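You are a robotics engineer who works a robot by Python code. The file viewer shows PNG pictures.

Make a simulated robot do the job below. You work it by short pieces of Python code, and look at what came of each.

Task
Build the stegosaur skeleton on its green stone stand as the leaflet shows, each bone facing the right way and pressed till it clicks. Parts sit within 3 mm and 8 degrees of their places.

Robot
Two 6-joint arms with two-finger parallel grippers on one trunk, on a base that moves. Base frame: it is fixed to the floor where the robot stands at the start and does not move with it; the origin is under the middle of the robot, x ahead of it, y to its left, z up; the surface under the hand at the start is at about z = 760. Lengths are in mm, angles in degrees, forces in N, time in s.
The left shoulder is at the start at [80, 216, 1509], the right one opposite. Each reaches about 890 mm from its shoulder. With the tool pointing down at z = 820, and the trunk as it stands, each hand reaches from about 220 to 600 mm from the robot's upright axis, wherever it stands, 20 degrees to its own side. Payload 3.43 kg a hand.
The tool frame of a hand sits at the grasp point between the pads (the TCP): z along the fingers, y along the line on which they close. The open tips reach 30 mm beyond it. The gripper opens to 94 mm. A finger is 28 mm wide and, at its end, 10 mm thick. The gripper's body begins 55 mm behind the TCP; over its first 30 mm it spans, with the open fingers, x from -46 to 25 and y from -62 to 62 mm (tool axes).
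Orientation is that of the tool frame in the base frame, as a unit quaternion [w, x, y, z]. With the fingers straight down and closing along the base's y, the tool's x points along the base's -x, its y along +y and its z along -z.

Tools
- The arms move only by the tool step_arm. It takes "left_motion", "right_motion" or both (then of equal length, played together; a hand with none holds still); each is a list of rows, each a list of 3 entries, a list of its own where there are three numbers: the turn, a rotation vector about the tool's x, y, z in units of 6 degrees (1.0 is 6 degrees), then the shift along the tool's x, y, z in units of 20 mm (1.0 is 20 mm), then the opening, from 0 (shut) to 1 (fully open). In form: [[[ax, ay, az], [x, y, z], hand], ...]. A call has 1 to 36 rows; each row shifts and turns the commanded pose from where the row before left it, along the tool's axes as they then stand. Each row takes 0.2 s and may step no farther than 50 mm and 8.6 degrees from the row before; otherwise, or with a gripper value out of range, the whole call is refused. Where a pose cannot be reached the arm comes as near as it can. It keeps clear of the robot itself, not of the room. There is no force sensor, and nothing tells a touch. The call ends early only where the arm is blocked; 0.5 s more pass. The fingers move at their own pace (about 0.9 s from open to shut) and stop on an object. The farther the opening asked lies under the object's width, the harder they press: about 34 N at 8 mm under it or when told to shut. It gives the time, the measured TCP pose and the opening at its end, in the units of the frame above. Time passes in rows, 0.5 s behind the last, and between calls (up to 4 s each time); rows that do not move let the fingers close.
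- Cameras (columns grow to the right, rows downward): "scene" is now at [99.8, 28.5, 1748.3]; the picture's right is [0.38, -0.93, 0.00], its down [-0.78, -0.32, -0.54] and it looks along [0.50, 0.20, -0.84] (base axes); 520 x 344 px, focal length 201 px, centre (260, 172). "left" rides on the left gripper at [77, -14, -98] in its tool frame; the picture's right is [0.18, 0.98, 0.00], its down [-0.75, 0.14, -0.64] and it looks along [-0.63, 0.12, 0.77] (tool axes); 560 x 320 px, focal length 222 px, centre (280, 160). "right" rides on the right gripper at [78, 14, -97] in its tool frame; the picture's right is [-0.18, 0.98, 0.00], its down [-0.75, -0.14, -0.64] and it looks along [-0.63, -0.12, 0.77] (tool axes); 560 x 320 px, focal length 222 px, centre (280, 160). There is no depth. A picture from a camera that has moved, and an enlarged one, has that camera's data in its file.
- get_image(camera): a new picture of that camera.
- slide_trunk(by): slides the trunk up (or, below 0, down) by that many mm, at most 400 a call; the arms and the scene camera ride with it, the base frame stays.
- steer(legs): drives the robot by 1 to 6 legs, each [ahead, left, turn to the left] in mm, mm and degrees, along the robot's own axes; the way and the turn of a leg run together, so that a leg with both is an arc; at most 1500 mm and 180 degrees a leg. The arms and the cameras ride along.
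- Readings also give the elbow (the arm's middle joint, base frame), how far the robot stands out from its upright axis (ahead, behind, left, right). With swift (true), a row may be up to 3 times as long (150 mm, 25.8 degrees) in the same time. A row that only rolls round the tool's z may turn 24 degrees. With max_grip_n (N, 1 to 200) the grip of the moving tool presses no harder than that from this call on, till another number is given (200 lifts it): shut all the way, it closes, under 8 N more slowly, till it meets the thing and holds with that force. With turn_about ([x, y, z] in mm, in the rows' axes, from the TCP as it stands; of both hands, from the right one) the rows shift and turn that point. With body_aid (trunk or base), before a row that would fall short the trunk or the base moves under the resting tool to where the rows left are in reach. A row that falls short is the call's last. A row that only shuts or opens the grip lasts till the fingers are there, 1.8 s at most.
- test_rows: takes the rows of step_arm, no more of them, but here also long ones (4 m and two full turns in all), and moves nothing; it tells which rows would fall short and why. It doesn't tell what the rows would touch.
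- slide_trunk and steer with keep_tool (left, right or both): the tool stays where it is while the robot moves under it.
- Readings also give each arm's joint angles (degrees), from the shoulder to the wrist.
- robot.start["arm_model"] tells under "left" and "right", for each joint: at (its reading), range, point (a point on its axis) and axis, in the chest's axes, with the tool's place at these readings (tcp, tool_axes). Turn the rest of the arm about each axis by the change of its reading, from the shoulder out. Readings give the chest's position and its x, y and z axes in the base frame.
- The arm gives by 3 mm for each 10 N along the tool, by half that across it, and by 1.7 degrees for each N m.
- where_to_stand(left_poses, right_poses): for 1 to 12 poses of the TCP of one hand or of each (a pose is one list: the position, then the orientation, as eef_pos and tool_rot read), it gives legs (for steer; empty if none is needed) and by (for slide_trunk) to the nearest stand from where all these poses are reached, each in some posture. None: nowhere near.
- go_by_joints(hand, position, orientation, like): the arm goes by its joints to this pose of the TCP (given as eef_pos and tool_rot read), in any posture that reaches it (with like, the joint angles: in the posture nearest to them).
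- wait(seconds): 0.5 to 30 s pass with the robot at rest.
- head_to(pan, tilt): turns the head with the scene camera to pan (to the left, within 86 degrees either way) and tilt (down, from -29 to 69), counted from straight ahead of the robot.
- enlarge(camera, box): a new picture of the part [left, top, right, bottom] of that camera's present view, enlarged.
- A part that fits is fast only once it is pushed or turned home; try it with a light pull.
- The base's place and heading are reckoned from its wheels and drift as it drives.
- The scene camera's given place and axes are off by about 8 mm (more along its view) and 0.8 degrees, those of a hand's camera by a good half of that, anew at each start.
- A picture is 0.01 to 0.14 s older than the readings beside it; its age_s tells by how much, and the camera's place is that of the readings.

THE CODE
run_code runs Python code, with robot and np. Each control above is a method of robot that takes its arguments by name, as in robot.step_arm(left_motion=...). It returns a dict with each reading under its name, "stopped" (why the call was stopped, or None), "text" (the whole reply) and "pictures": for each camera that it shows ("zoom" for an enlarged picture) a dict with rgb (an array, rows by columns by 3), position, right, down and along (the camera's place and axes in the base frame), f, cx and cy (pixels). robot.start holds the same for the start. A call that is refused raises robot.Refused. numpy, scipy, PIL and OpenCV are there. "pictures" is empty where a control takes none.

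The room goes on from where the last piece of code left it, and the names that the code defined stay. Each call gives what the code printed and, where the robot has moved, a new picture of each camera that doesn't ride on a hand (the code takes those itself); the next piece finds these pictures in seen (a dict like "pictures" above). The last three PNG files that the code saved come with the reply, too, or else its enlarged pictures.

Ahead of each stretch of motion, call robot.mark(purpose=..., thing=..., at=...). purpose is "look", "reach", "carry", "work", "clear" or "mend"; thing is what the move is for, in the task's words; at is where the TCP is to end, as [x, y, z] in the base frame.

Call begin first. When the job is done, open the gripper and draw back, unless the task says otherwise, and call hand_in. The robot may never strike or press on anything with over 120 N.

Request:
begin()

```text
The code runs in /workdir/runs/start0.
clock: 0.0
left_eef_pos: [287.5, 264.5, 1012.1]
left_tool_rot: [0.0, 0.001, 1.0, 0.001]
left_gripper_width: 93.9
left_joint angles: [12.9, -22.0, 0.0, 129.4, -0.1, -107.3, -13.0]
left_elbow: [-18.6, 193.4, 1159.1]
right_eef_pos: [531.5, 11.0, 1091.8]
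right_tool_rot: [0.0, 0.001, 1.0, 0.0]
right_gripper_width: 94.0
right_joint angles: [-26.6, 27.3, 0.0, 86.3, 0.0, -113.6, 26.6]
right_elbow: [256.4, -126.8, 1204.4]
trunk travel left (down, up): [-840.0, 0.0]
robot x, y, heading: [1.7, -0.6, 0.1]
stands out: [584.0, 332.0, 326.0, 309.0]
chest position: [1.4, -0.2, 1507.8]
chest axes: [[1.0, 0.0, -0.0002], [0.0, 1.0, -0.0001], [0.0002, 0.0001, 1.0]]
head pan, tilt: [22.2, 57.4]
at 0 s; pictures: scene
```

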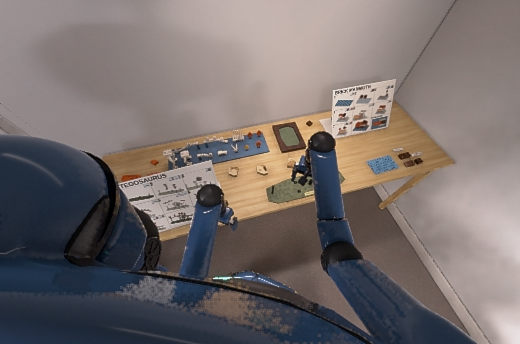

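```python
from PIL import Image
import json
print(robot.start.keys())
print(json.dumps(robot.start["arm_model"], default=str))
def save(p,name,scale=1):
    im=Image.fromarray(np.asarray(p['rgb']).astype(np.uint8))
    if scale!=1: im=im.resize((int(im.width*scale),int(im.height*scale)),Image.LANCZOS)
    im.save(name)
r=robot.enlarge(camera='scene',box=[110,155,230,235]); print(r['text']); 
p=r['pictures']['zoom']; print(p['rgb'].shape, {k:v for k,v in p.items() if k!='rgb'}); save(p,'z1.png')
r=robot.enlarge(camera='scene',box=[150,115,280,200]); save(r['pictures']['zoom'],'z2.png')
r=robot.enlarge(camera='scene',box=[240,140,360,220]); save(r['pictures']['zoom'],'z3.png')
```

```text
dict_keys(['stopped', 'text', 'clock', 'left_eef_pos', 'left_tool_rot', 'left_gripper_width', 'left_joint angles', 'left_elbow', 'right_eef_pos', 'right_tool_rot', 'right_gripper_width', 'right_joint angles', 'right_elbow', 'trunk travel left (down, up)', 'robot x, y, heading', 'stands out', 'chest position', 'chest axes', 'head pan, tilt', 'pictures', 'arm_model'])
{"left": {"at": [12.94, -22.03, 0.0, 129.41, -0.07, -107.33, -12.96], "range": [[-107.0, 107.0], [-66.0, 124.0], [0.0, 0.0], [2.0, 147.0], [-164.0, 164.0], [-115.0, 115.0], [-172.0, 172.0]], "point": [[79.7, 215.5, 102.1], [79.8, 215.5, 0.2], [40.0, 206.4, -100.6], [-19.3, 192.8, -349.6], [86.0, 217.0, -354.6], [286.9, 263.1, -290.1], [286.9, 263.2, -360.1]], "axis": [[-0.0002, -0.0001, 1.0], [0.224, -0.9746, 0.0], [0.0, 0.0, 0.0], [0.224, -0.9746, 0.0], [-0.9301, -0.2137, -0.2988], [0.2243, -0.9745, -0.0011], [-0.0007, -0.0013, 1.0]], "slides": [false, false, false, false, false, false, false], "tcp": [287.0, 263.4, -495.1], "tool_axes": [[-1.0, 0.0, -0.0007], [0.0, 1.0, 0.0013], [0.0007, 0.0013, -1.0]]}, "right": {"at": [-26.63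, 27.33, 0.0, 86.28, 0.0, -113.61, 26.63], "range": [[-107.0, 107.0], [-66.0, 124.0], [0.0, 0.0], [2.0, 147.0], [-164.0, 164.0], [-115.0, 115.0], [-172.0, 172.0]], "point": [[79.7, -215.7, 102.1], [79.8, -215.7, 0.2], [124.4, -193.3, -96.4], [257.9, -126.4, -304.8], [354.4, -78.0, -298.0], [531.3, 10.7, -211.5], [531.3, 10.7, -281.5]], "axis": [[0.0002, 0.0001, -1.0], [0.4482, -0.8939, 0.0], [0.0, 0.0, 0.0], [0.4482, -0.8939, 0.0], [0.8191, 0.4107, 0.4006], [0.4482, -0.8939, 0.0001], [0.0002, 0.0, -1.0]], "slides": [false, false, false, false, false, false, false], "tcp": [531.3, 10.7, -416.5], "tool_axes": [[-1.0, 0.0, -0.0002], [0.0, 1.0, 0.0], [0.0002, 0.0, -1.0]]}}
4.30 times; it has an f, cx and cy of its own
(344, 520, 3) {'position': array([  99.8,   28.5, 1748.3]), 'right': array([ 0.3785, -0.9256,  0.    ]), 'down': array([-0.7799, -0.3189, -0.5385]), 'along': array([ 0.4984,  0.2038, -0.8426]), 'f': 866.0, 'cx': 647.0, 'cy': 73.1, 'age_s': 0.104}
at 0 s; pictures: z1.png, z2.png, z3.png
```

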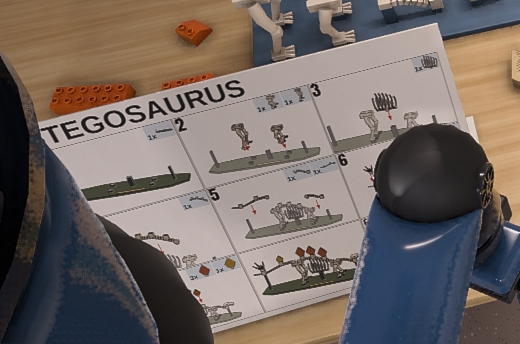

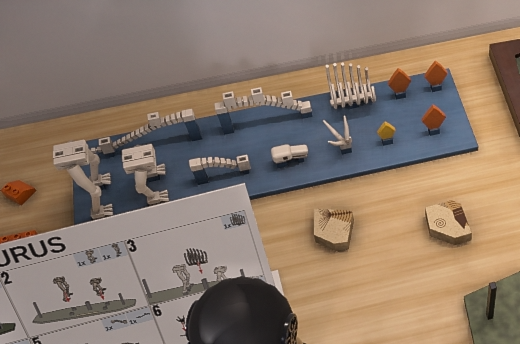

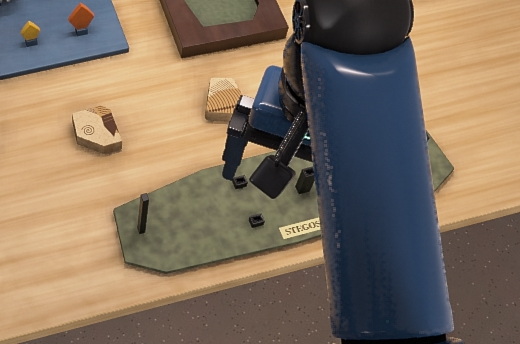

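```python
for c in ['left','right']:
    r=robot.get_image(camera=c); p=r['pictures'][c]; print({k:v for k,v in p.items() if k!='rgb'}); save(p,c+'.png',2)
r=robot.enlarge(camera='scene',box=[115,160,195,213]); save(r['pictures']['zoom'],'z1.png',2); print(r['text'])
```

```text
{'position': array([ 210.2,  248.9, 1109.6]), 'right': array([-0.1848,  0.9828,  0.0019]), 'down': array([0.7541, 0.1405, 0.6415]), 'along': array([ 0.6303,  0.12  , -0.767 ]), 'f': 221.6, 'cx': 280.0, 'cy': 160.0, 'age_s': 0.098}
{'position': array([ 455.7,   25.6, 1189.5]), 'right': array([ 1.838e-01,  9.829e-01, -6.000e-04]), 'down': array([ 0.7536, -0.1406,  0.6421]), 'along': array([ 0.6311, -0.1185, -0.7666]), 'f': 221.6, 'cx': 280.0, 'cy': 160.0, 'age_s': 0.112}
6.49 times; it has an f, cx and cy of its own
at 0 s; pictures: left.png, right.png, z1.png
```

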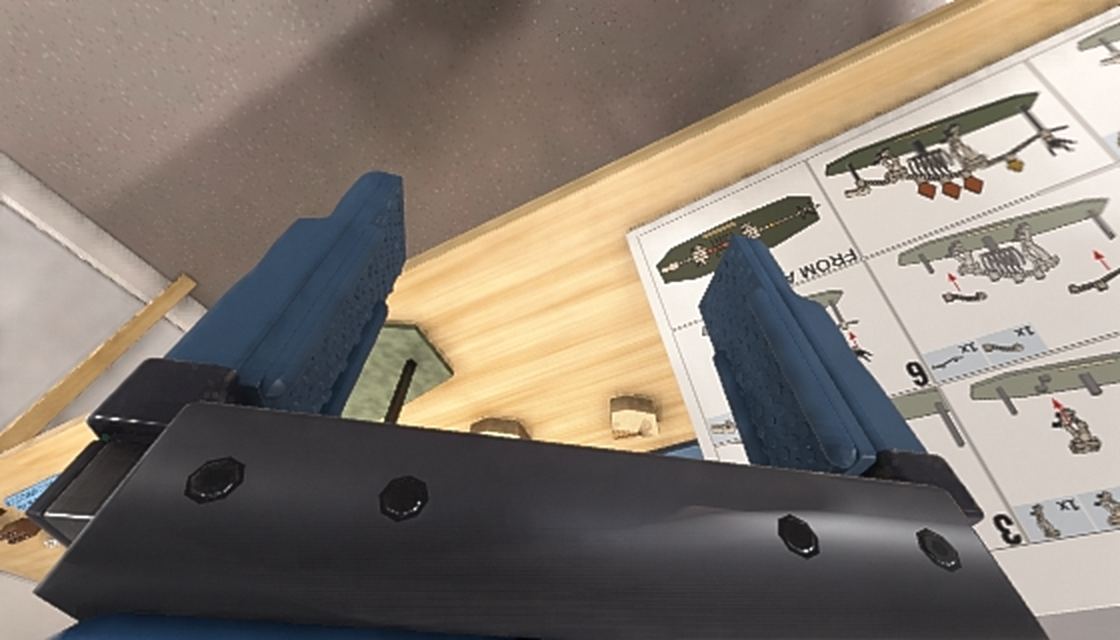

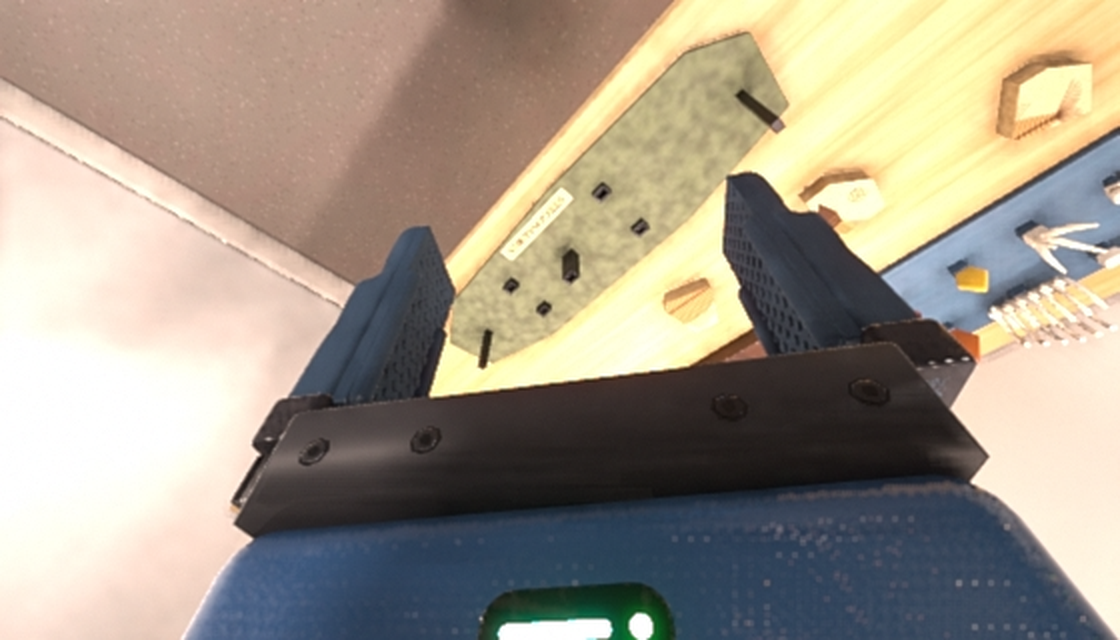

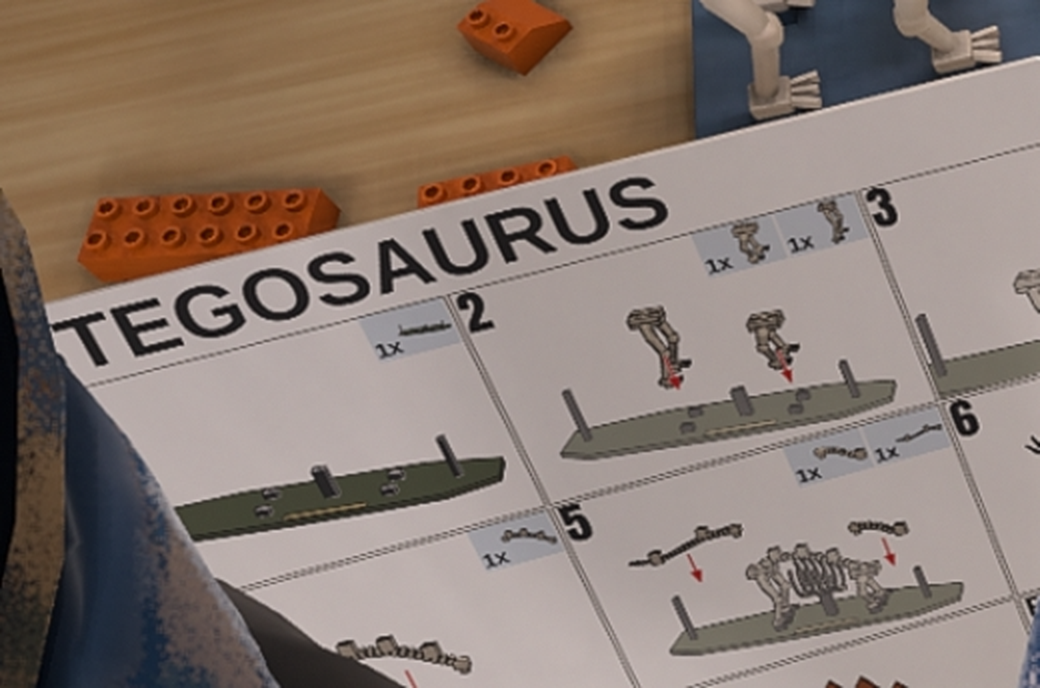

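```python
def zoom(cam,box,name=None,scale=2,rot=0):
    r=robot.enlarge(camera=cam,box=[int(b) for b in box]); p=r['pictures']['zoom']
    if name:
        im=Image.fromarray(np.asarray(p['rgb']).astype(np.uint8))
        im=im.resize((int(im.width*scale),int(im.height*scale)),Image.LANCZOS)
        if rot: im=im.rotate(rot,expand=True)
        im.save(name)
    return p
zoom('left',[405,30,555,115],'z1.png',2,180)
zoom('left',[430,85,560,160],'z2.png',2,180)
zoom('left',[310,80,440,160],'z3.png',2,180)
```

```text
at 0 s; pictures: z1.png, z2.png, z3.png
```

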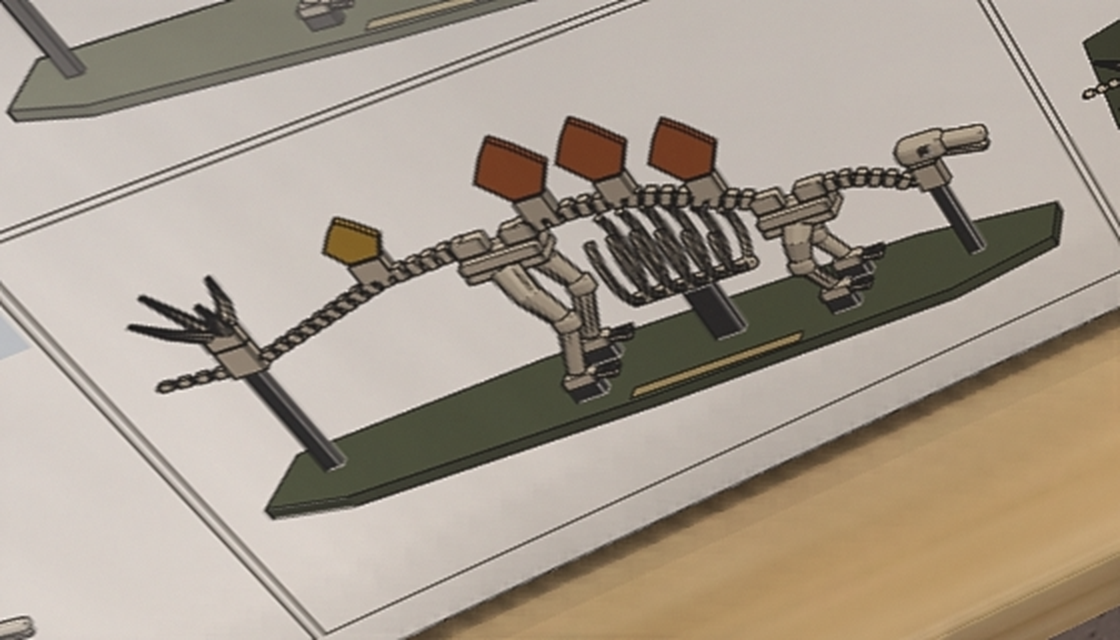

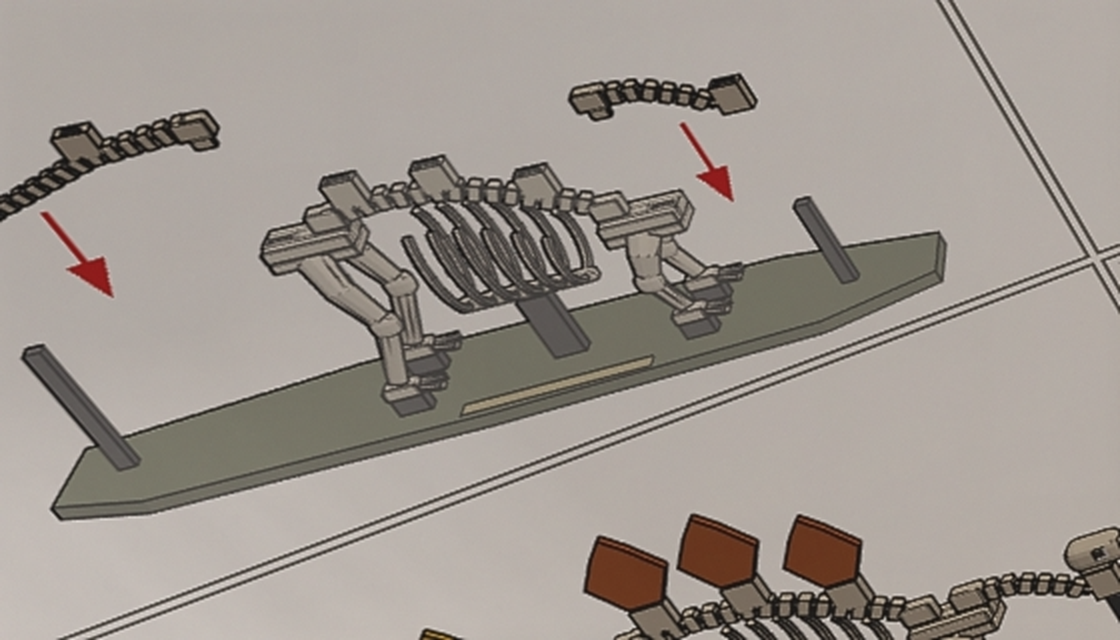

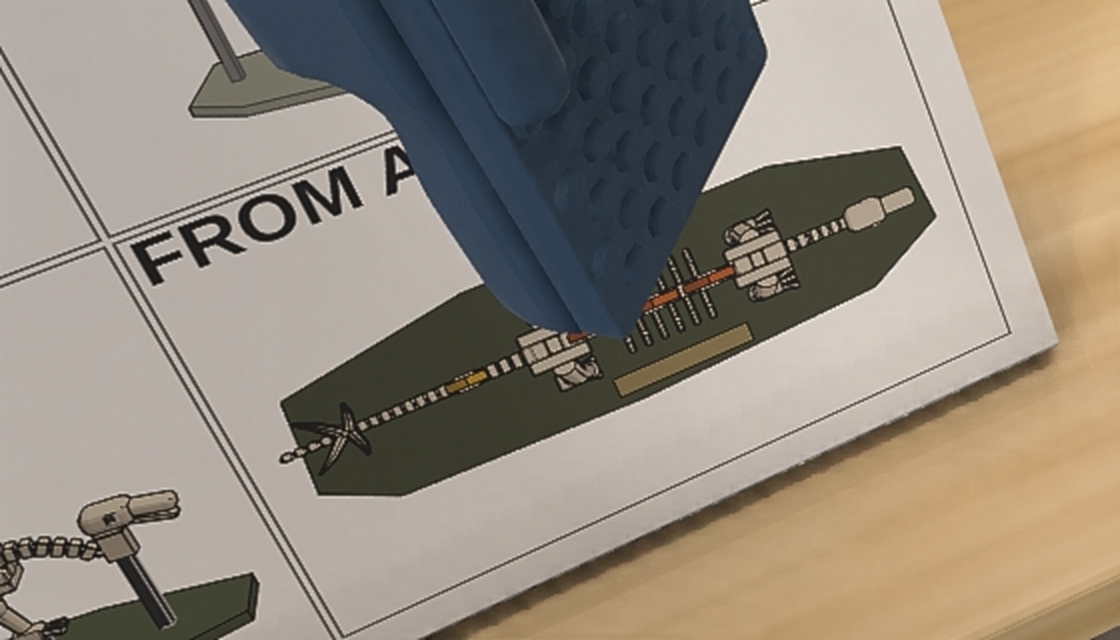

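```python
zoom('left',[455,170,560,290],'z1.png',2,180)
zoom('left',[330,125,470,245],'z2.png',2,180)
zoom('scene',[125,200,185,240],'z3.png',2)
```

```text
at 0 s; pictures: z1.png, z2.png, z3.png
```

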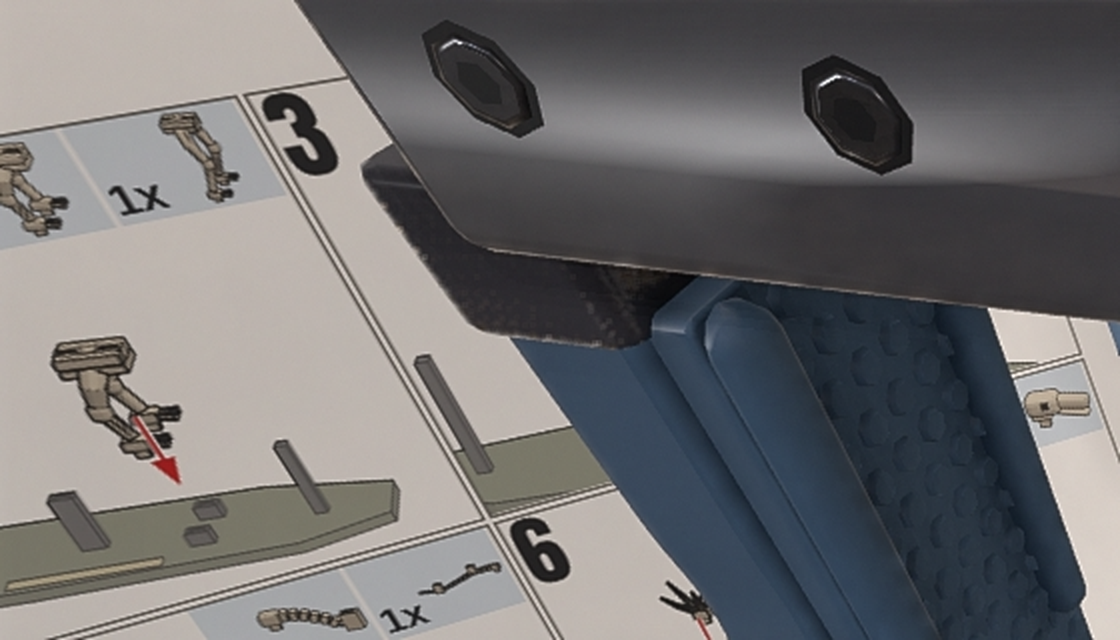

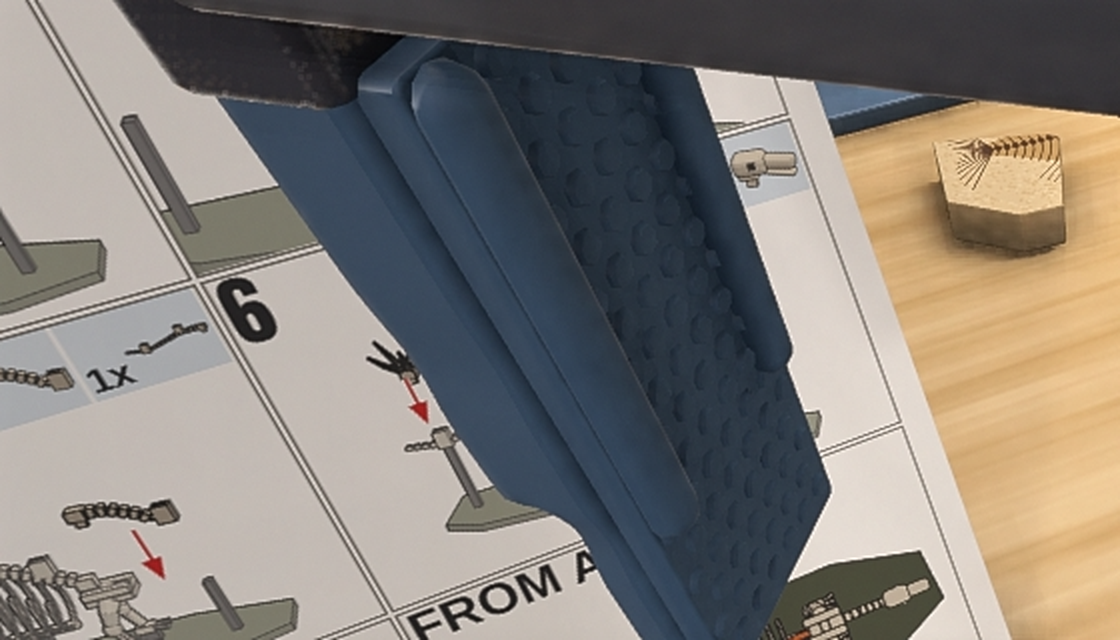

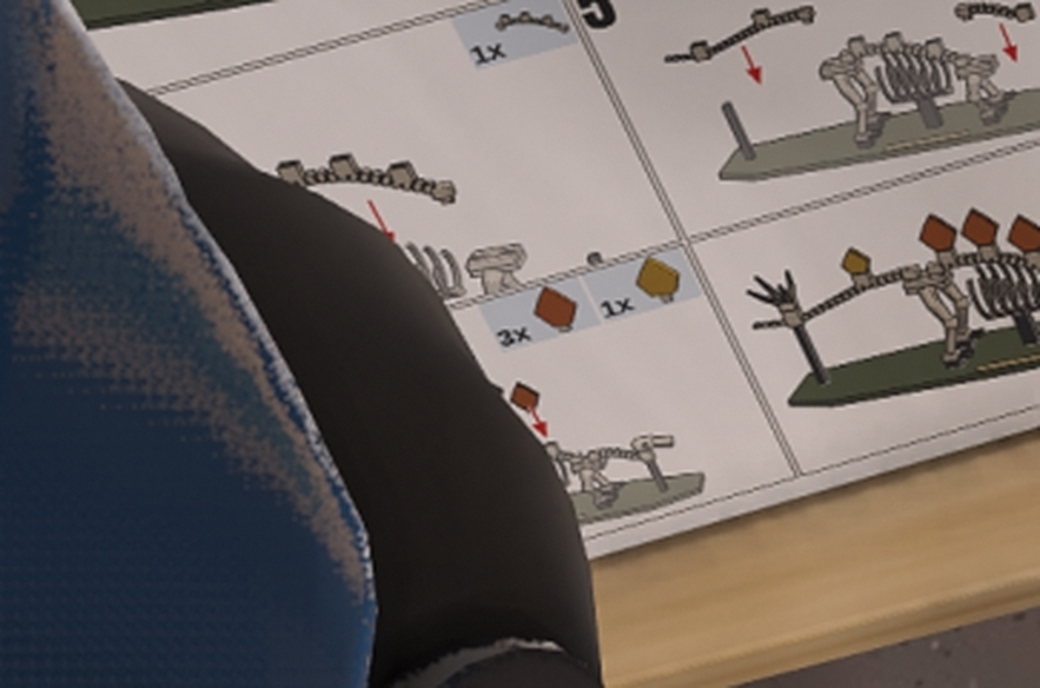

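```python
zoom('scene',[158,130,218,170],'z1.png',2)
zoom('scene',[198,125,258,165],'z2.png',2)
zoom('scene',[222,122,282,162],'z3.png',2)
```

```text
at 0 s; pictures: z1.png, z2.png, z3.png
```

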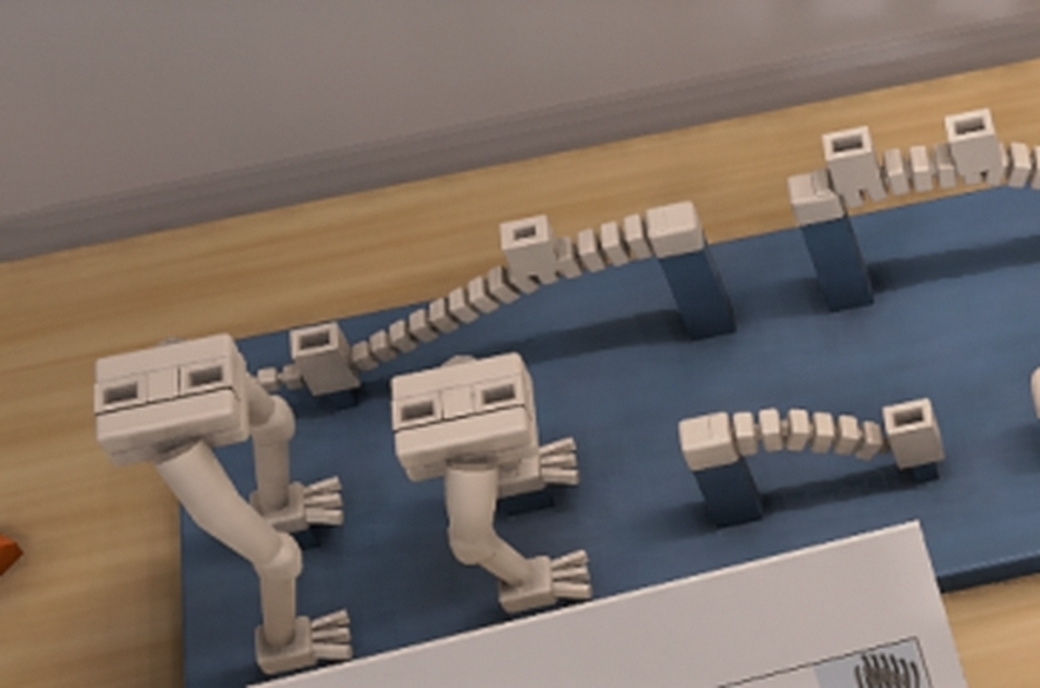

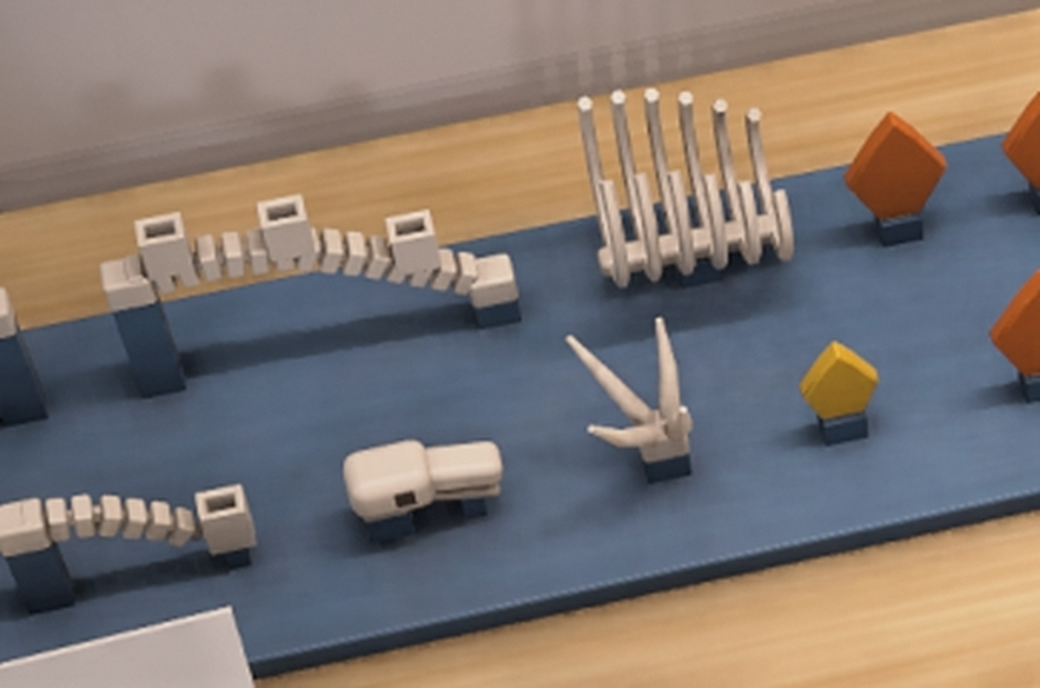

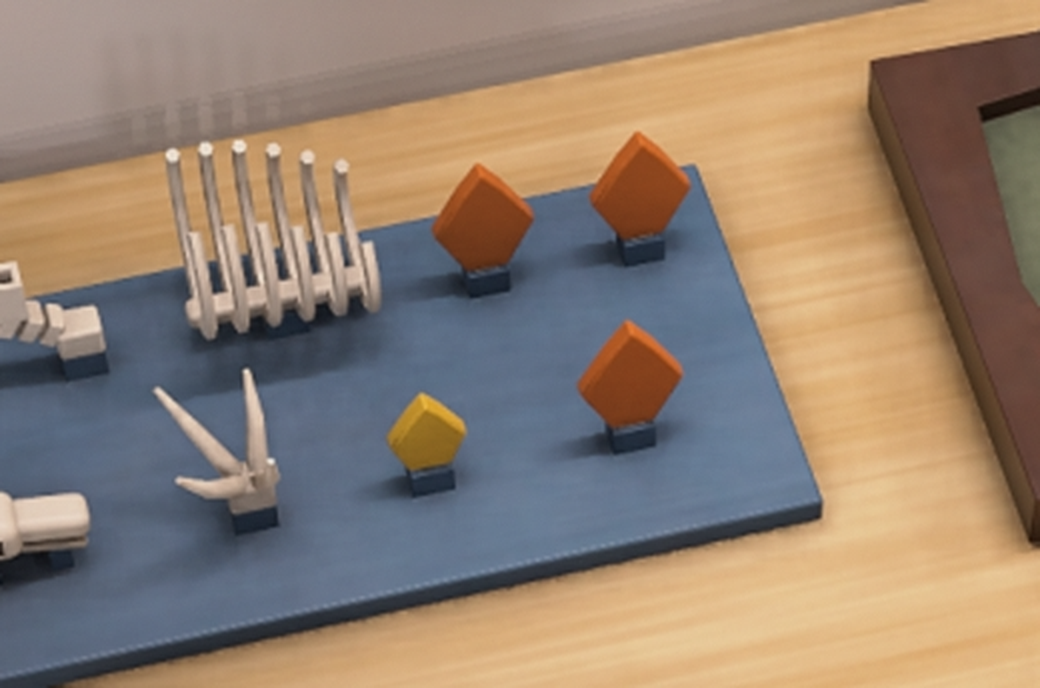

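```python
zoom('right',[215,85,345,190],'z1.png',2,180)
zoom('right',[300,5,410,85],'z2.png',2,180)
zoom('right',[460,80,560,185],'z3.png',2,180)
```

```text
at 0 s; pictures: z1.png, z2.png, z3.png
```

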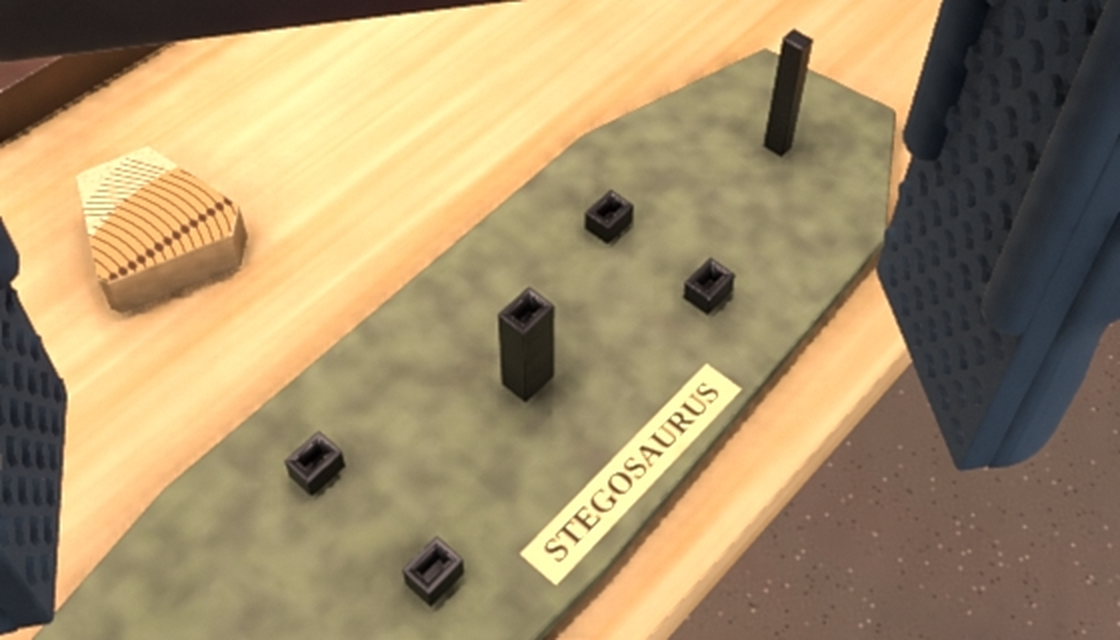

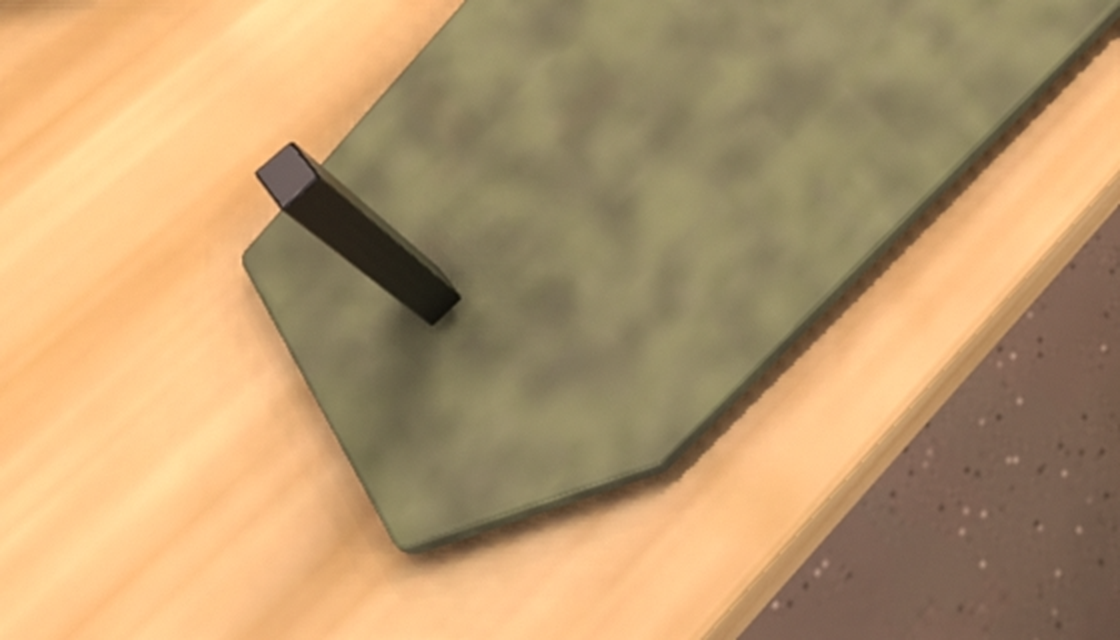

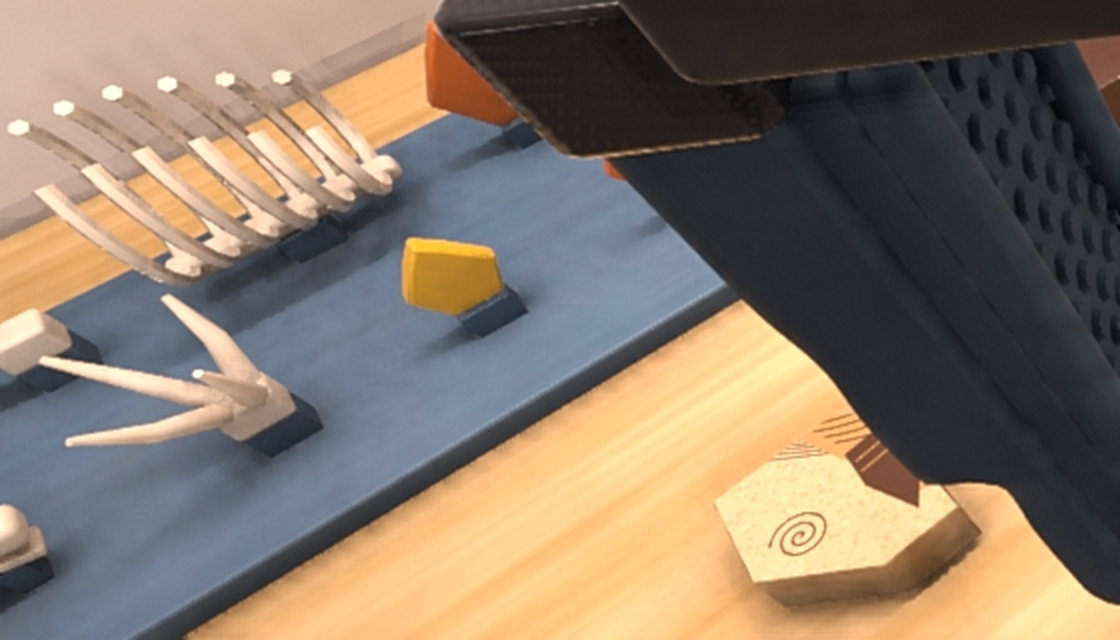

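```python
from scipy.spatial.transform import Rotation as Rot
np.set_printoptions(precision=1,suppress=True,linewidth=150)
def ray(p,u,v):
    d=np.array(p['along'])+np.array(p['right'])*(u-p['cx'])/p['f']+np.array(p['down'])*(v-p['cy'])/p['f']
    return np.array(p['position'],float),d/np.linalg.norm(d)
def onz(p,u,v,z):
    o,d=ray(p,u,v); return o+d*(z-o[2])/d[2]
def proj(p,X):
    X=np.asarray(X,float)-p['position']; 
    z=X@p['along']; return np.stack([p['cx']+p['f']*(X@p['right'])/z,p['cy']+p['f']*(X@p['down'])/z],-1)
def tri(rays):
    A=np.zeros((3,3));b=np.zeros(3)
    for o,d in rays:
        M=np.eye(3)-np.outer(d,d);A+=M;b+=M@o
    X=np.linalg.solve(A,b)
    return X,[np.linalg.norm(np.cross(X-o,d)) for o,d in rays]
S0=robot.get_image(camera='scene')['pictures']['scene']
R0=robot.get_image(camera='right')['pictures']['right']
L0=robot.get_image(camera='left')['pictures']['left']
import cv2
def ortho(p,z,x0,x1,y0,y1,res=1.0):
    xs=np.arange(x1,x0,-res); ys=np.arange(y1,y0,-res)
    X,Y=np.meshgrid(xs,ys,indexing='ij')
    uv=proj(p,np.stack([X,Y,np.full_like(X,z)],-1)).astype(np.float32)
    return cv2.remap(np.asarray(p['rgb']).astype(np.uint8),uv[...,0],uv[...,1],cv2.INTER_CUBIC)
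pz=zoom('scene',[90,70,470,250])
im=ortho(pz,760,-100,1200,-900,1300,2)
for x in range(0,1201,200): cv2.line(im,(0,(1200-x)//2),(1100,(1200-x)//2),(255,0,0),1); cv2.putText(im,str(x),(0,(1200-x)//2),0,0.5,(255,255,0))
for y in range(-800,1301,200): cv2.line(im,((1300-y)//2,0),((1300-y)//2,650),(255,0,0),1); cv2.putText(im,str(y),((1300-y)//2,15),0,0.5,(255,255,0))
Image.fromarray(im).save('o.png')
save(pz,'z1.png',2)
```

```text
at 0 s; pictures: o.png, z1.png
```

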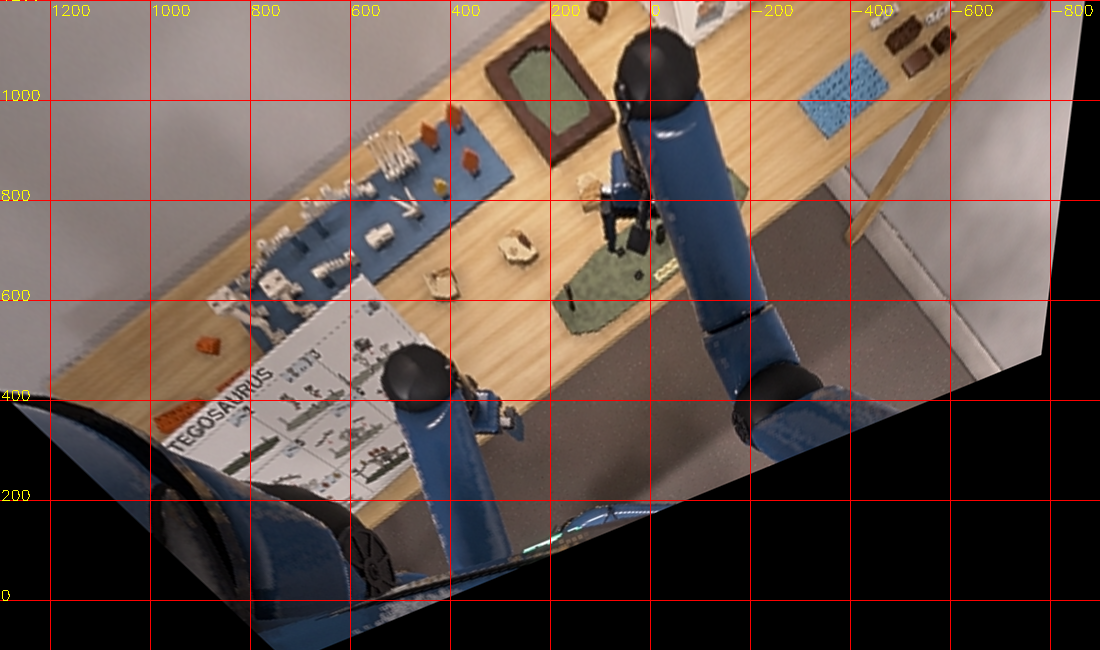

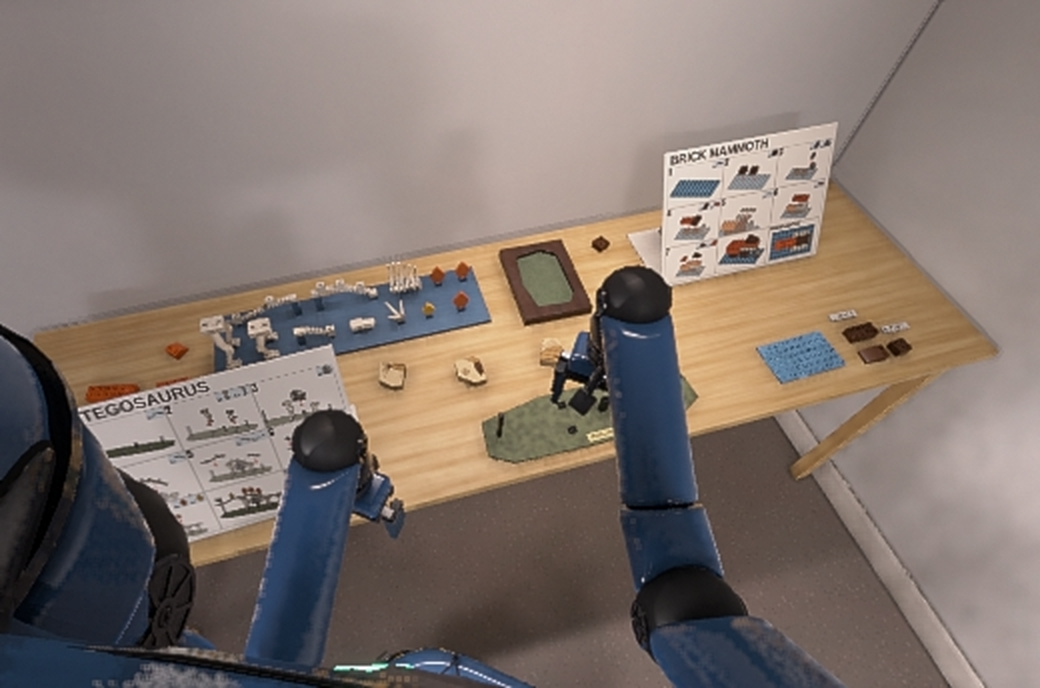

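```python
def R180(p,u,v): # coords in 2x, 180-rotated picture -> ray
    h,w=p['rgb'].shape[:2]
    return ray(p,w-u/2,h-v/2)
def R2(p,u,v): return ray(p,u/2,v/2)
def hit(r,z): o,d=r; return o+d*(z-o[2])/d[2]
ra=zoom('right',[215,85,345,190]); rb=zoom('right',[300,5,410,85]); rc=zoom('right',[460,80,560,185])
sa=zoom('scene',[238,165,318,218],'z1.png',2)
sb=zoom('scene',[198,125,258,165]); sc=zoom('scene',[222,122,282,162]); sd=zoom('scene',[158,130,218,170])
print('spike tip',tri([R180(rc,165,297),R2(sb,659,319)]))
print('spike tip2',tri([R180(rc,42,361),R2(sb,570,339)]))
print('yellow tip',tri([R180(rc,409,242),R2(sb,836,343)]))
print('rib1',tri([R180(rc,19,128),R2(sb,585,104)]))
print('rib6',tri([R180(rc,282,77),R2(sb,754,115)]))
```

```text
spike tip (array([774.3, 456. , 835.3]), [np.float64(2.633848156526585), np.float64(2.6338481565269674)])
spike tip2 (array([755.7, 480.9, 834.4]), [np.float64(2.9077228302747855), np.float64(2.907722830274957)])
yellow tip (array([791.8, 397.9, 828.1]), [np.float64(1.614047824949493), np.float64(1.6140478249496542)])
rib1 (array([838.3, 513.5, 855.7]), [np.float64(2.5664282113548107), np.float64(2.5664282113548516)])
rib6 (array([872.4, 465.7, 835.5]), [np.float64(2.1040883885708386), np.float64(2.1040883885706028)])
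at 0 s; pictures: z1.png
```

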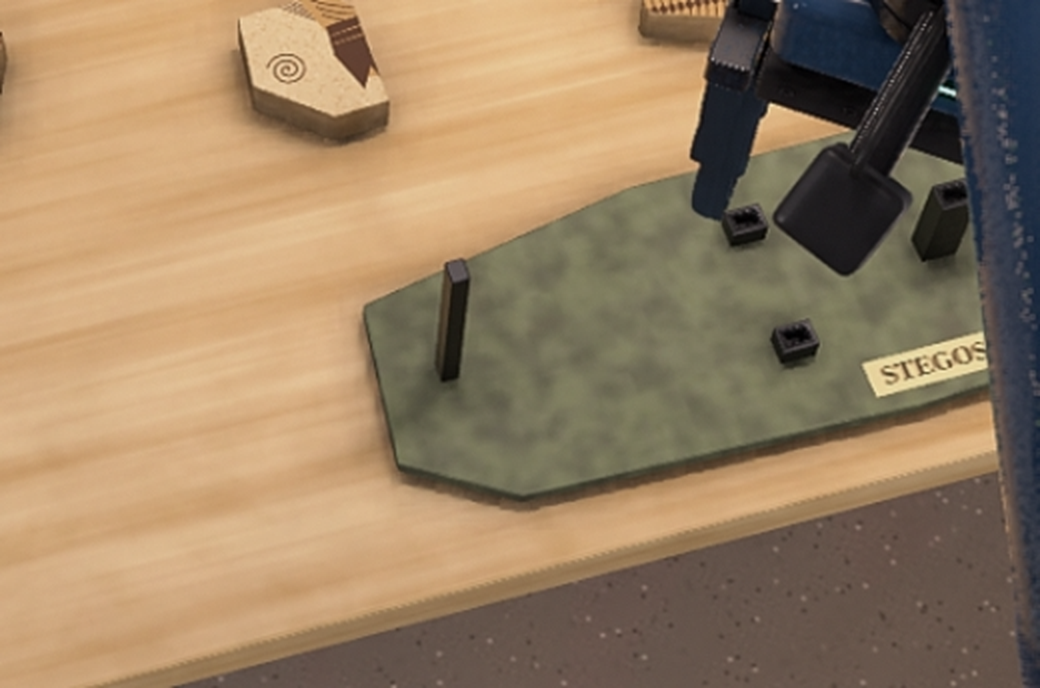

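```python
print('tail post top',tri([R180(rb,287,176),R2(sa,457,270)]))
print('stand corner',tri([R180(rb,245,259),R2(sa,366,306)]))
print('stand corner2',tri([R180(rb,404,547),R2(sa,399,463)]))
print('stand corner3',tri([R180(rb,661,463),R2(sa,524,494)]))
print('hind far',tri([R180(ra,315,455),R2(sa,744,217)]))
print('hind near',tri([R180(ra,434,563),R2(sa,795,334)]))
print('rib',tri([R180(ra,527,311),R2(sa,953,192)]))
for nm,uv,z in [('hf',(315,455),778),('hn',(434,563),778),('ff',(610,208),778),('fn',(710,279),778),('rib',(527,311),810),('headpost base',(779,148),768)]:
    print(nm,hit(R180(ra,*uv),z))
# table edge
for uv in [(1120,185),(700,637)]: print('edge',hit(R180(rb,*uv),760))
for uv in [(90,686),(997,452)]: print('edge s',hit(R2(sa,*uv),760))
for nm,p,uv,z in [('tray FR',sc,(821,502),770),('tray BR',sc,(694,166),770),('tray L',sd,(184,686),770),('tray front',sd,(940,574),770),('tray back',sd,(240,340),770),
   ('hind top',sd,(165,385),880),('front top',sd,(458,402),850),('tail sock',sd,(526,231),830),('plate',sc,(640,190),800)]:
    print(nm,hit(R2(p,*uv),z))
```

```text
tail post top (array([569.4, 151. , 876. ]), [np.float64(3.743612697362981), np.float64(3.743612697362984)])
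stand corner (array([585.8, 192.4, 789.3]), [np.float64(4.209372497646591), np.float64(4.2093724976467115)])
stand corner2 (array([529.5, 157.5, 778.3]), [np.float64(5.090865420869115), np.float64(5.090865420869182)])
stand corner3 (array([535.2, 107.1, 778.5]), [np.float64(5.536788091872005), np.float64(5.536788091871989)])
hind far (array([639. ,  56.4, 864.2]), [np.float64(2.603993959312965), np.float64(2.603993959312993)])
hind near (array([644.2,  26.6, 777.5]), [np.float64(4.6727874465932375), np.float64(4.672787446593279)])
rib (array([807.1, -26.2, 670.4]), [np.float64(2.199781223109517), np.float64(2.1997812231095066)])
hf [691.1  66.1 778. ]
hn [645.1  31.2 778. ]
ff [778.2 -54.9 778. ]
fn [737.9 -84.7 778. ]
rib [714.4 -11.6 810. ]
headpost base [ 804.6 -132.6  768. ]
edge [578.9  11.7 760. ]
edge [509.7 108.6 760. ]
edge s [399.2 234.  760. ]
edge s [631.7 -70.5 760. ]
tray FR [841.8 268.5 770. ]
tray BR [976.8 372.  770. ]
tray L [490.9 762.4 770. ]
tray front [627.9 549.1 770. ]
tray back [622.7 833.9 770. ]
hind top [539.6 754.5 880. ]
front top [585.3 686.6 850. ]
tail sock [668.3 721.6 830. ]
plate [931.1 375.5 800. ]
at 0 s; pictures: none, as the robot has not moved
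```

```python
TH=np.radians(36.5)
def T2B(D,L,z): return np.array([D*np.cos(TH)-L*np.sin(TH),D*np.sin(TH)+L*np.cos(TH),z])
def B2T(X): return np.array([X[0]*np.cos(TH)+X[1]*np.sin(TH),-X[0]*np.sin(TH)+X[1]*np.cos(TH),X[2]])
def Rdown(yaw): # yaw (deg): direction of tool x in the base plane
    a=np.radians(yaw); x=np.array([np.cos(a),np.sin(a),0]); z=np.array([0,0,-1.]); return np.stack([x,np.cross(z,x),z],1)
def quat(R): q=Rot.from_matrix(R).as_quat(); return [float(q[3]),float(q[0]),float(q[1]),float(q[2])]
def Rq(q): return Rot.from_quat([q[1],q[2],q[3],q[0]]).as_matrix()
def pose(D,L,z,yaw): return [float(v) for v in T2B(D,L,z)]+quat(Rdown(yaw))
picks=dict(hind=(883,286,890),front=(879,204,860),tail=(966,183,840),neck=(880,90,820),spine=(966,0,830),skull=(880,-10,810),spike=(880,-100,810),rib=(966,-120,830),yel=(880,-170,810),p1=(966,-190,810),p2=(970,-252,810),p3=(880,-240,810))
places=dict(hind=(566,-358,890),front=(566,-507,860),tail=(566,-290,890),neck=(566,-550,870),spine=(566,-430,900),skull=(566,-590,880),spike=(566,-215,890))
def ask(lp=None,rp=None):
    kw={}
    if lp: kw['left_poses']=lp
    if rp: kw['right_poses']=rp
    try:
        r=robot.where_to_stand(**kw); print(r['text'])
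    except Exception as e: print('ERR',e)
for yaw in [36.5+90,36.5-90]:
    ask(lp=[pose(*picks[k],yaw) for k in ['hind','front','tail','spine','p2','p3']]+[pose(*places[k],yaw) for k in ['hind','front','skull','spike']])
    ask(rp=[pose(*picks[k],yaw) for k in ['hind','front','tail','spine','p2','p3']]+[pose(*places[k],yaw) for k in ['hind','front','skull','spike']])
    ask(lp=[pose(*picks[k],yaw) for k in ['hind','front','tail']]+[pose(*places[k],yaw) for k in ['hind','front']])
    ask(lp=[pose(*picks[k],yaw) for k in ['tail']])
    ask(lp=[pose(*picks[k],yaw) for k in ['p2']])
```

```text
legs: None
by: None
legs: None
by: None
legs: None
by: None
legs: [[150.0, 300.0, 0.0]]
by: -200.0
legs: [[375.0, 0.0, 0.0], [0.0, 0.0, -15.0]]
by: -200.0
legs: None
by: None
legs: None
by: None
legs: None
by: None
legs: [[150.0, 300.0, 0.0]]
by: -200.0
legs: [[375.0, 0.0, 0.0], [0.0, 0.0, -15.0]]
by: -200.0
at 0 s; pictures: scene
```

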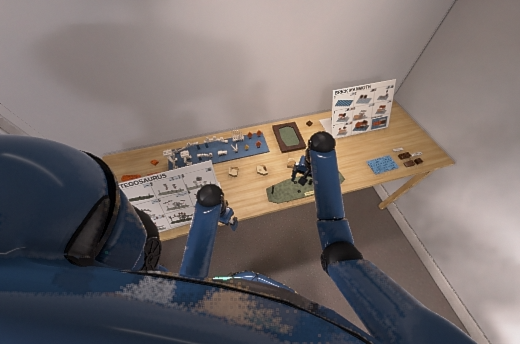

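```python
def ask(lp=None,rp=None,tag=''):
    kw={}
    if lp: kw['left_poses']=lp
    if rp: kw['right_poses']=rp
    r=robot.where_to_stand(**kw)
    legs=r['legs']
    if legs is None: print(tag,'None'); return
    x,y,h=1.7,-0.6,0.1
    for a,l,t in legs:
        c,s=np.cos(np.radians(h)),np.sin(np.radians(h)); x+=a*c-l*s; y+=a*s+l*c; h+=t
    print(tag,legs,r['by'],'-> D,L',B2T([x,y,0])[:2],'heading rel',round(h-36.5,1))
for D in [900,1000,1050,1100,1150,1200,1300]:
    ask(lp=[pose(D,0,830,126.5)],tag=f'D{D}')
for k in ['hind','front','tail','neck','spine','skull','spike']:
    for yaw in [126.5]:
        ask(lp=[pose(*picks[k],yaw),pose(*places[k],yaw)],tag='L '+k)
        ask(rp=[pose(*picks[k],yaw),pose(*places[k],yaw)],tag='R '+k)
```

```text
D900 [[225.0, 150.0, 0.0]] -200.0 -> D,L [271.1 -14.3] heading rel -36.4
D1000 [[225.0, 150.0, 0.0]] -300.0 -> D,L [271.1 -14.3] heading rel -36.4
D1050 [[300.0, 75.0, 0.0], [0.0, 0.0, -15.0]] -300.0 -> D,L [ 287.  -119.2] heading rel -51.4
D1100 [[300.0, 75.0, 0.0]] -400.0 -> D,L [ 287.  -119.2] heading rel -36.4
D1150 None
D1200 None
D1300 None
L hind [[225.0, 150.0, 0.0], [0.0, 0.0, -30.0]] -100.0 -> D,L [271.1 -14.3] heading rel -66.4
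R hind [[75.0, 450.0, 0.0], [0.0, 0.0, 30.0]] -200.0 -> D,L [328.4 316.2] heading rel -6.4
L front [[225.0, 75.0, 0.0], [0.0, 0.0, -30.0]] -200.0 -> D,L [226.6 -74.6] heading rel -66.4
R front [[150.0, 300.0, 0.0], [0.0, 0.0, 60.0]] -200.0 -> D,L [299.8 151. ] heading rel 23.6
L tail [[75.0, 300.0, 0.0], [0.0, 0.0, -30.0]] -200.0 -> D,L [239.4 195.5] heading rel -66.4
R tail [[0.0, 450.0, 0.0], [0.0, 0.0, 60.0]] -200.0 -> D,L [268.  360.7] heading rel 23.6
L neck [[225.0, 75.0, 0.0], [0.0, 0.0, -30.0]] -200.0 -> D,L [226.6 -74.6] heading rel -66.4
R neck [[225.0, 225.0, 0.0], [0.0, 0.0, 60.0]] -200.0 -> D,L [315.6  46.1] heading rel 23.6
L spine [[300.0, 75.0, 0.0], [0.0, 0.0, -30.0]] -100.0 -> D,L [ 287.  -119.2] heading rel -66.4
R spine [[225.0, 225.0, 0.0], [0.0, 0.0, 60.0]] -100.0 -> D,L [315.6  46.1] heading rel 23.6
L skull [[225.0, 0.0, 0.0], [0.0, 0.0, -30.0]] -200.0 -> D,L [ 182.1 -135. ] heading rel -66.4
R skull [[225.0, 225.0, 0.0], [0.0, 0.0, 60.0]] -200.0 -> D,L [315.6  46.1] heading rel 23.6
L spike [[375.0, 0.0, 0.0]] -100.0 -> D,L [ 302.8 -224. ] heading rel -36.4
R spike [[375.0, 0.0, 0.0], [0.0, 0.0, 90.0]] -100.0 -> D,L [ 302.8 -224. ] heading rel 53.6
at 0 s; pictures: scene
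```

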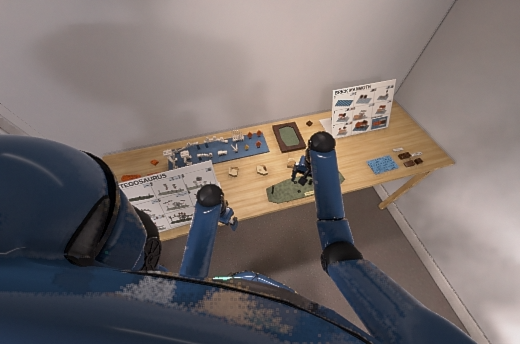

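```python
la=zoom('left',[455,170,560,290]); lb=zoom('left',[310,80,440,160]); se=zoom('scene',[115,160,195,213]); sf=zoom('scene',[110,155,230,235])
for nm,a,b in [('3 corner',R180(la,245,95),R2(se,861,190)),('6 corner',R180(la,492,522),R2(se,945,401)),('post tip',R180(la,280,442),R2(se,843,361))]:
    X,e=tri([a,b]); print(nm,B2T(X),np.round(e,1))
print('BR corner',B2T(hit(R180(lb,1057,341),763)))
for z in [850,880,900,950]: print('TR',z,B2T(hit(ray(sf,436,23),z)))
# arm model
AM=robot.start['arm_model']
def fk(hand,q):
    m=AM[hand]; Rr=np.eye(3); t=np.zeros(3); pts=[]
    for i in range(7):
        ax=np.array(m['axis'][i]); p=np.array(m['point'][i])
        pts.append(Rr@p+t)
        if np.linalg.norm(ax)<0.5: continue
        Ri=Rot.from_rotvec(ax/np.linalg.norm(ax)*np.radians(q[i]-m['at'][i])).as_matrix()
        t=Rr@(p-Ri@p)+t; Rr=Rr@Ri
    return Rr@np.array(m['tcp'])+t, Rr@np.array(m['tool_axes']).T, pts
print(fk('left',[0,0,0,0,0,0,0]))
print(fk('left',[0,0,0,90,0,-90,0]))
```

```text
3 corner [ 621.8  182.  1013.1] [3.2 3.2]
6 corner [576.3 178.5 944.1] [4. 4.]
post tip [587.7 204.4 965.2] [2.9 2.9]
BR corner [515.6  43.8 763. ]
TR 850 [793.6  64.8 850. ]
TR 880 [770.4  61.5 880. ]
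TR 900 [754.9  59.2 900. ]
TR 950 [716.1  53.6 950. ]
(array([  79.7,  215.6, -884.8]), array([[-1., -0.,  0.],
       [-0.,  1.,  0.],
       [-0.,  0., -1.]]), [array([ 79.7, 215.5, 102.1]), array([ 79.8, 215.5,   0.2]), array([  79.8,  215.5, -108.6]), array([ 116.8,  215.6, -362.2]), array([  79.7,  215.6, -463.8]), array([  79.7,  215.5, -679.8]), array([  79.6,  215.5, -749.8])])
(array([ 434.3,  215.6, -604.3]), array([[-1., -0.,  0.],
       [-0.,  1., -0.],
       [-0., -0., -1.]]), [array([ 79.7, 215.5, 102.1]), array([ 79.8, 215.5,   0.2]), array([  79.8,  215.5, -108.6]), array([ 116.8,  215.6, -362.2]), array([ 218.4,  215.6, -399.2]), array([ 434.3,  215.5, -399.3]), array([ 434.3,  215.5, -469.3])])
at 0 s; pictures: 065_zoom.png, 066_zoom.png, 067_zoom.png
```

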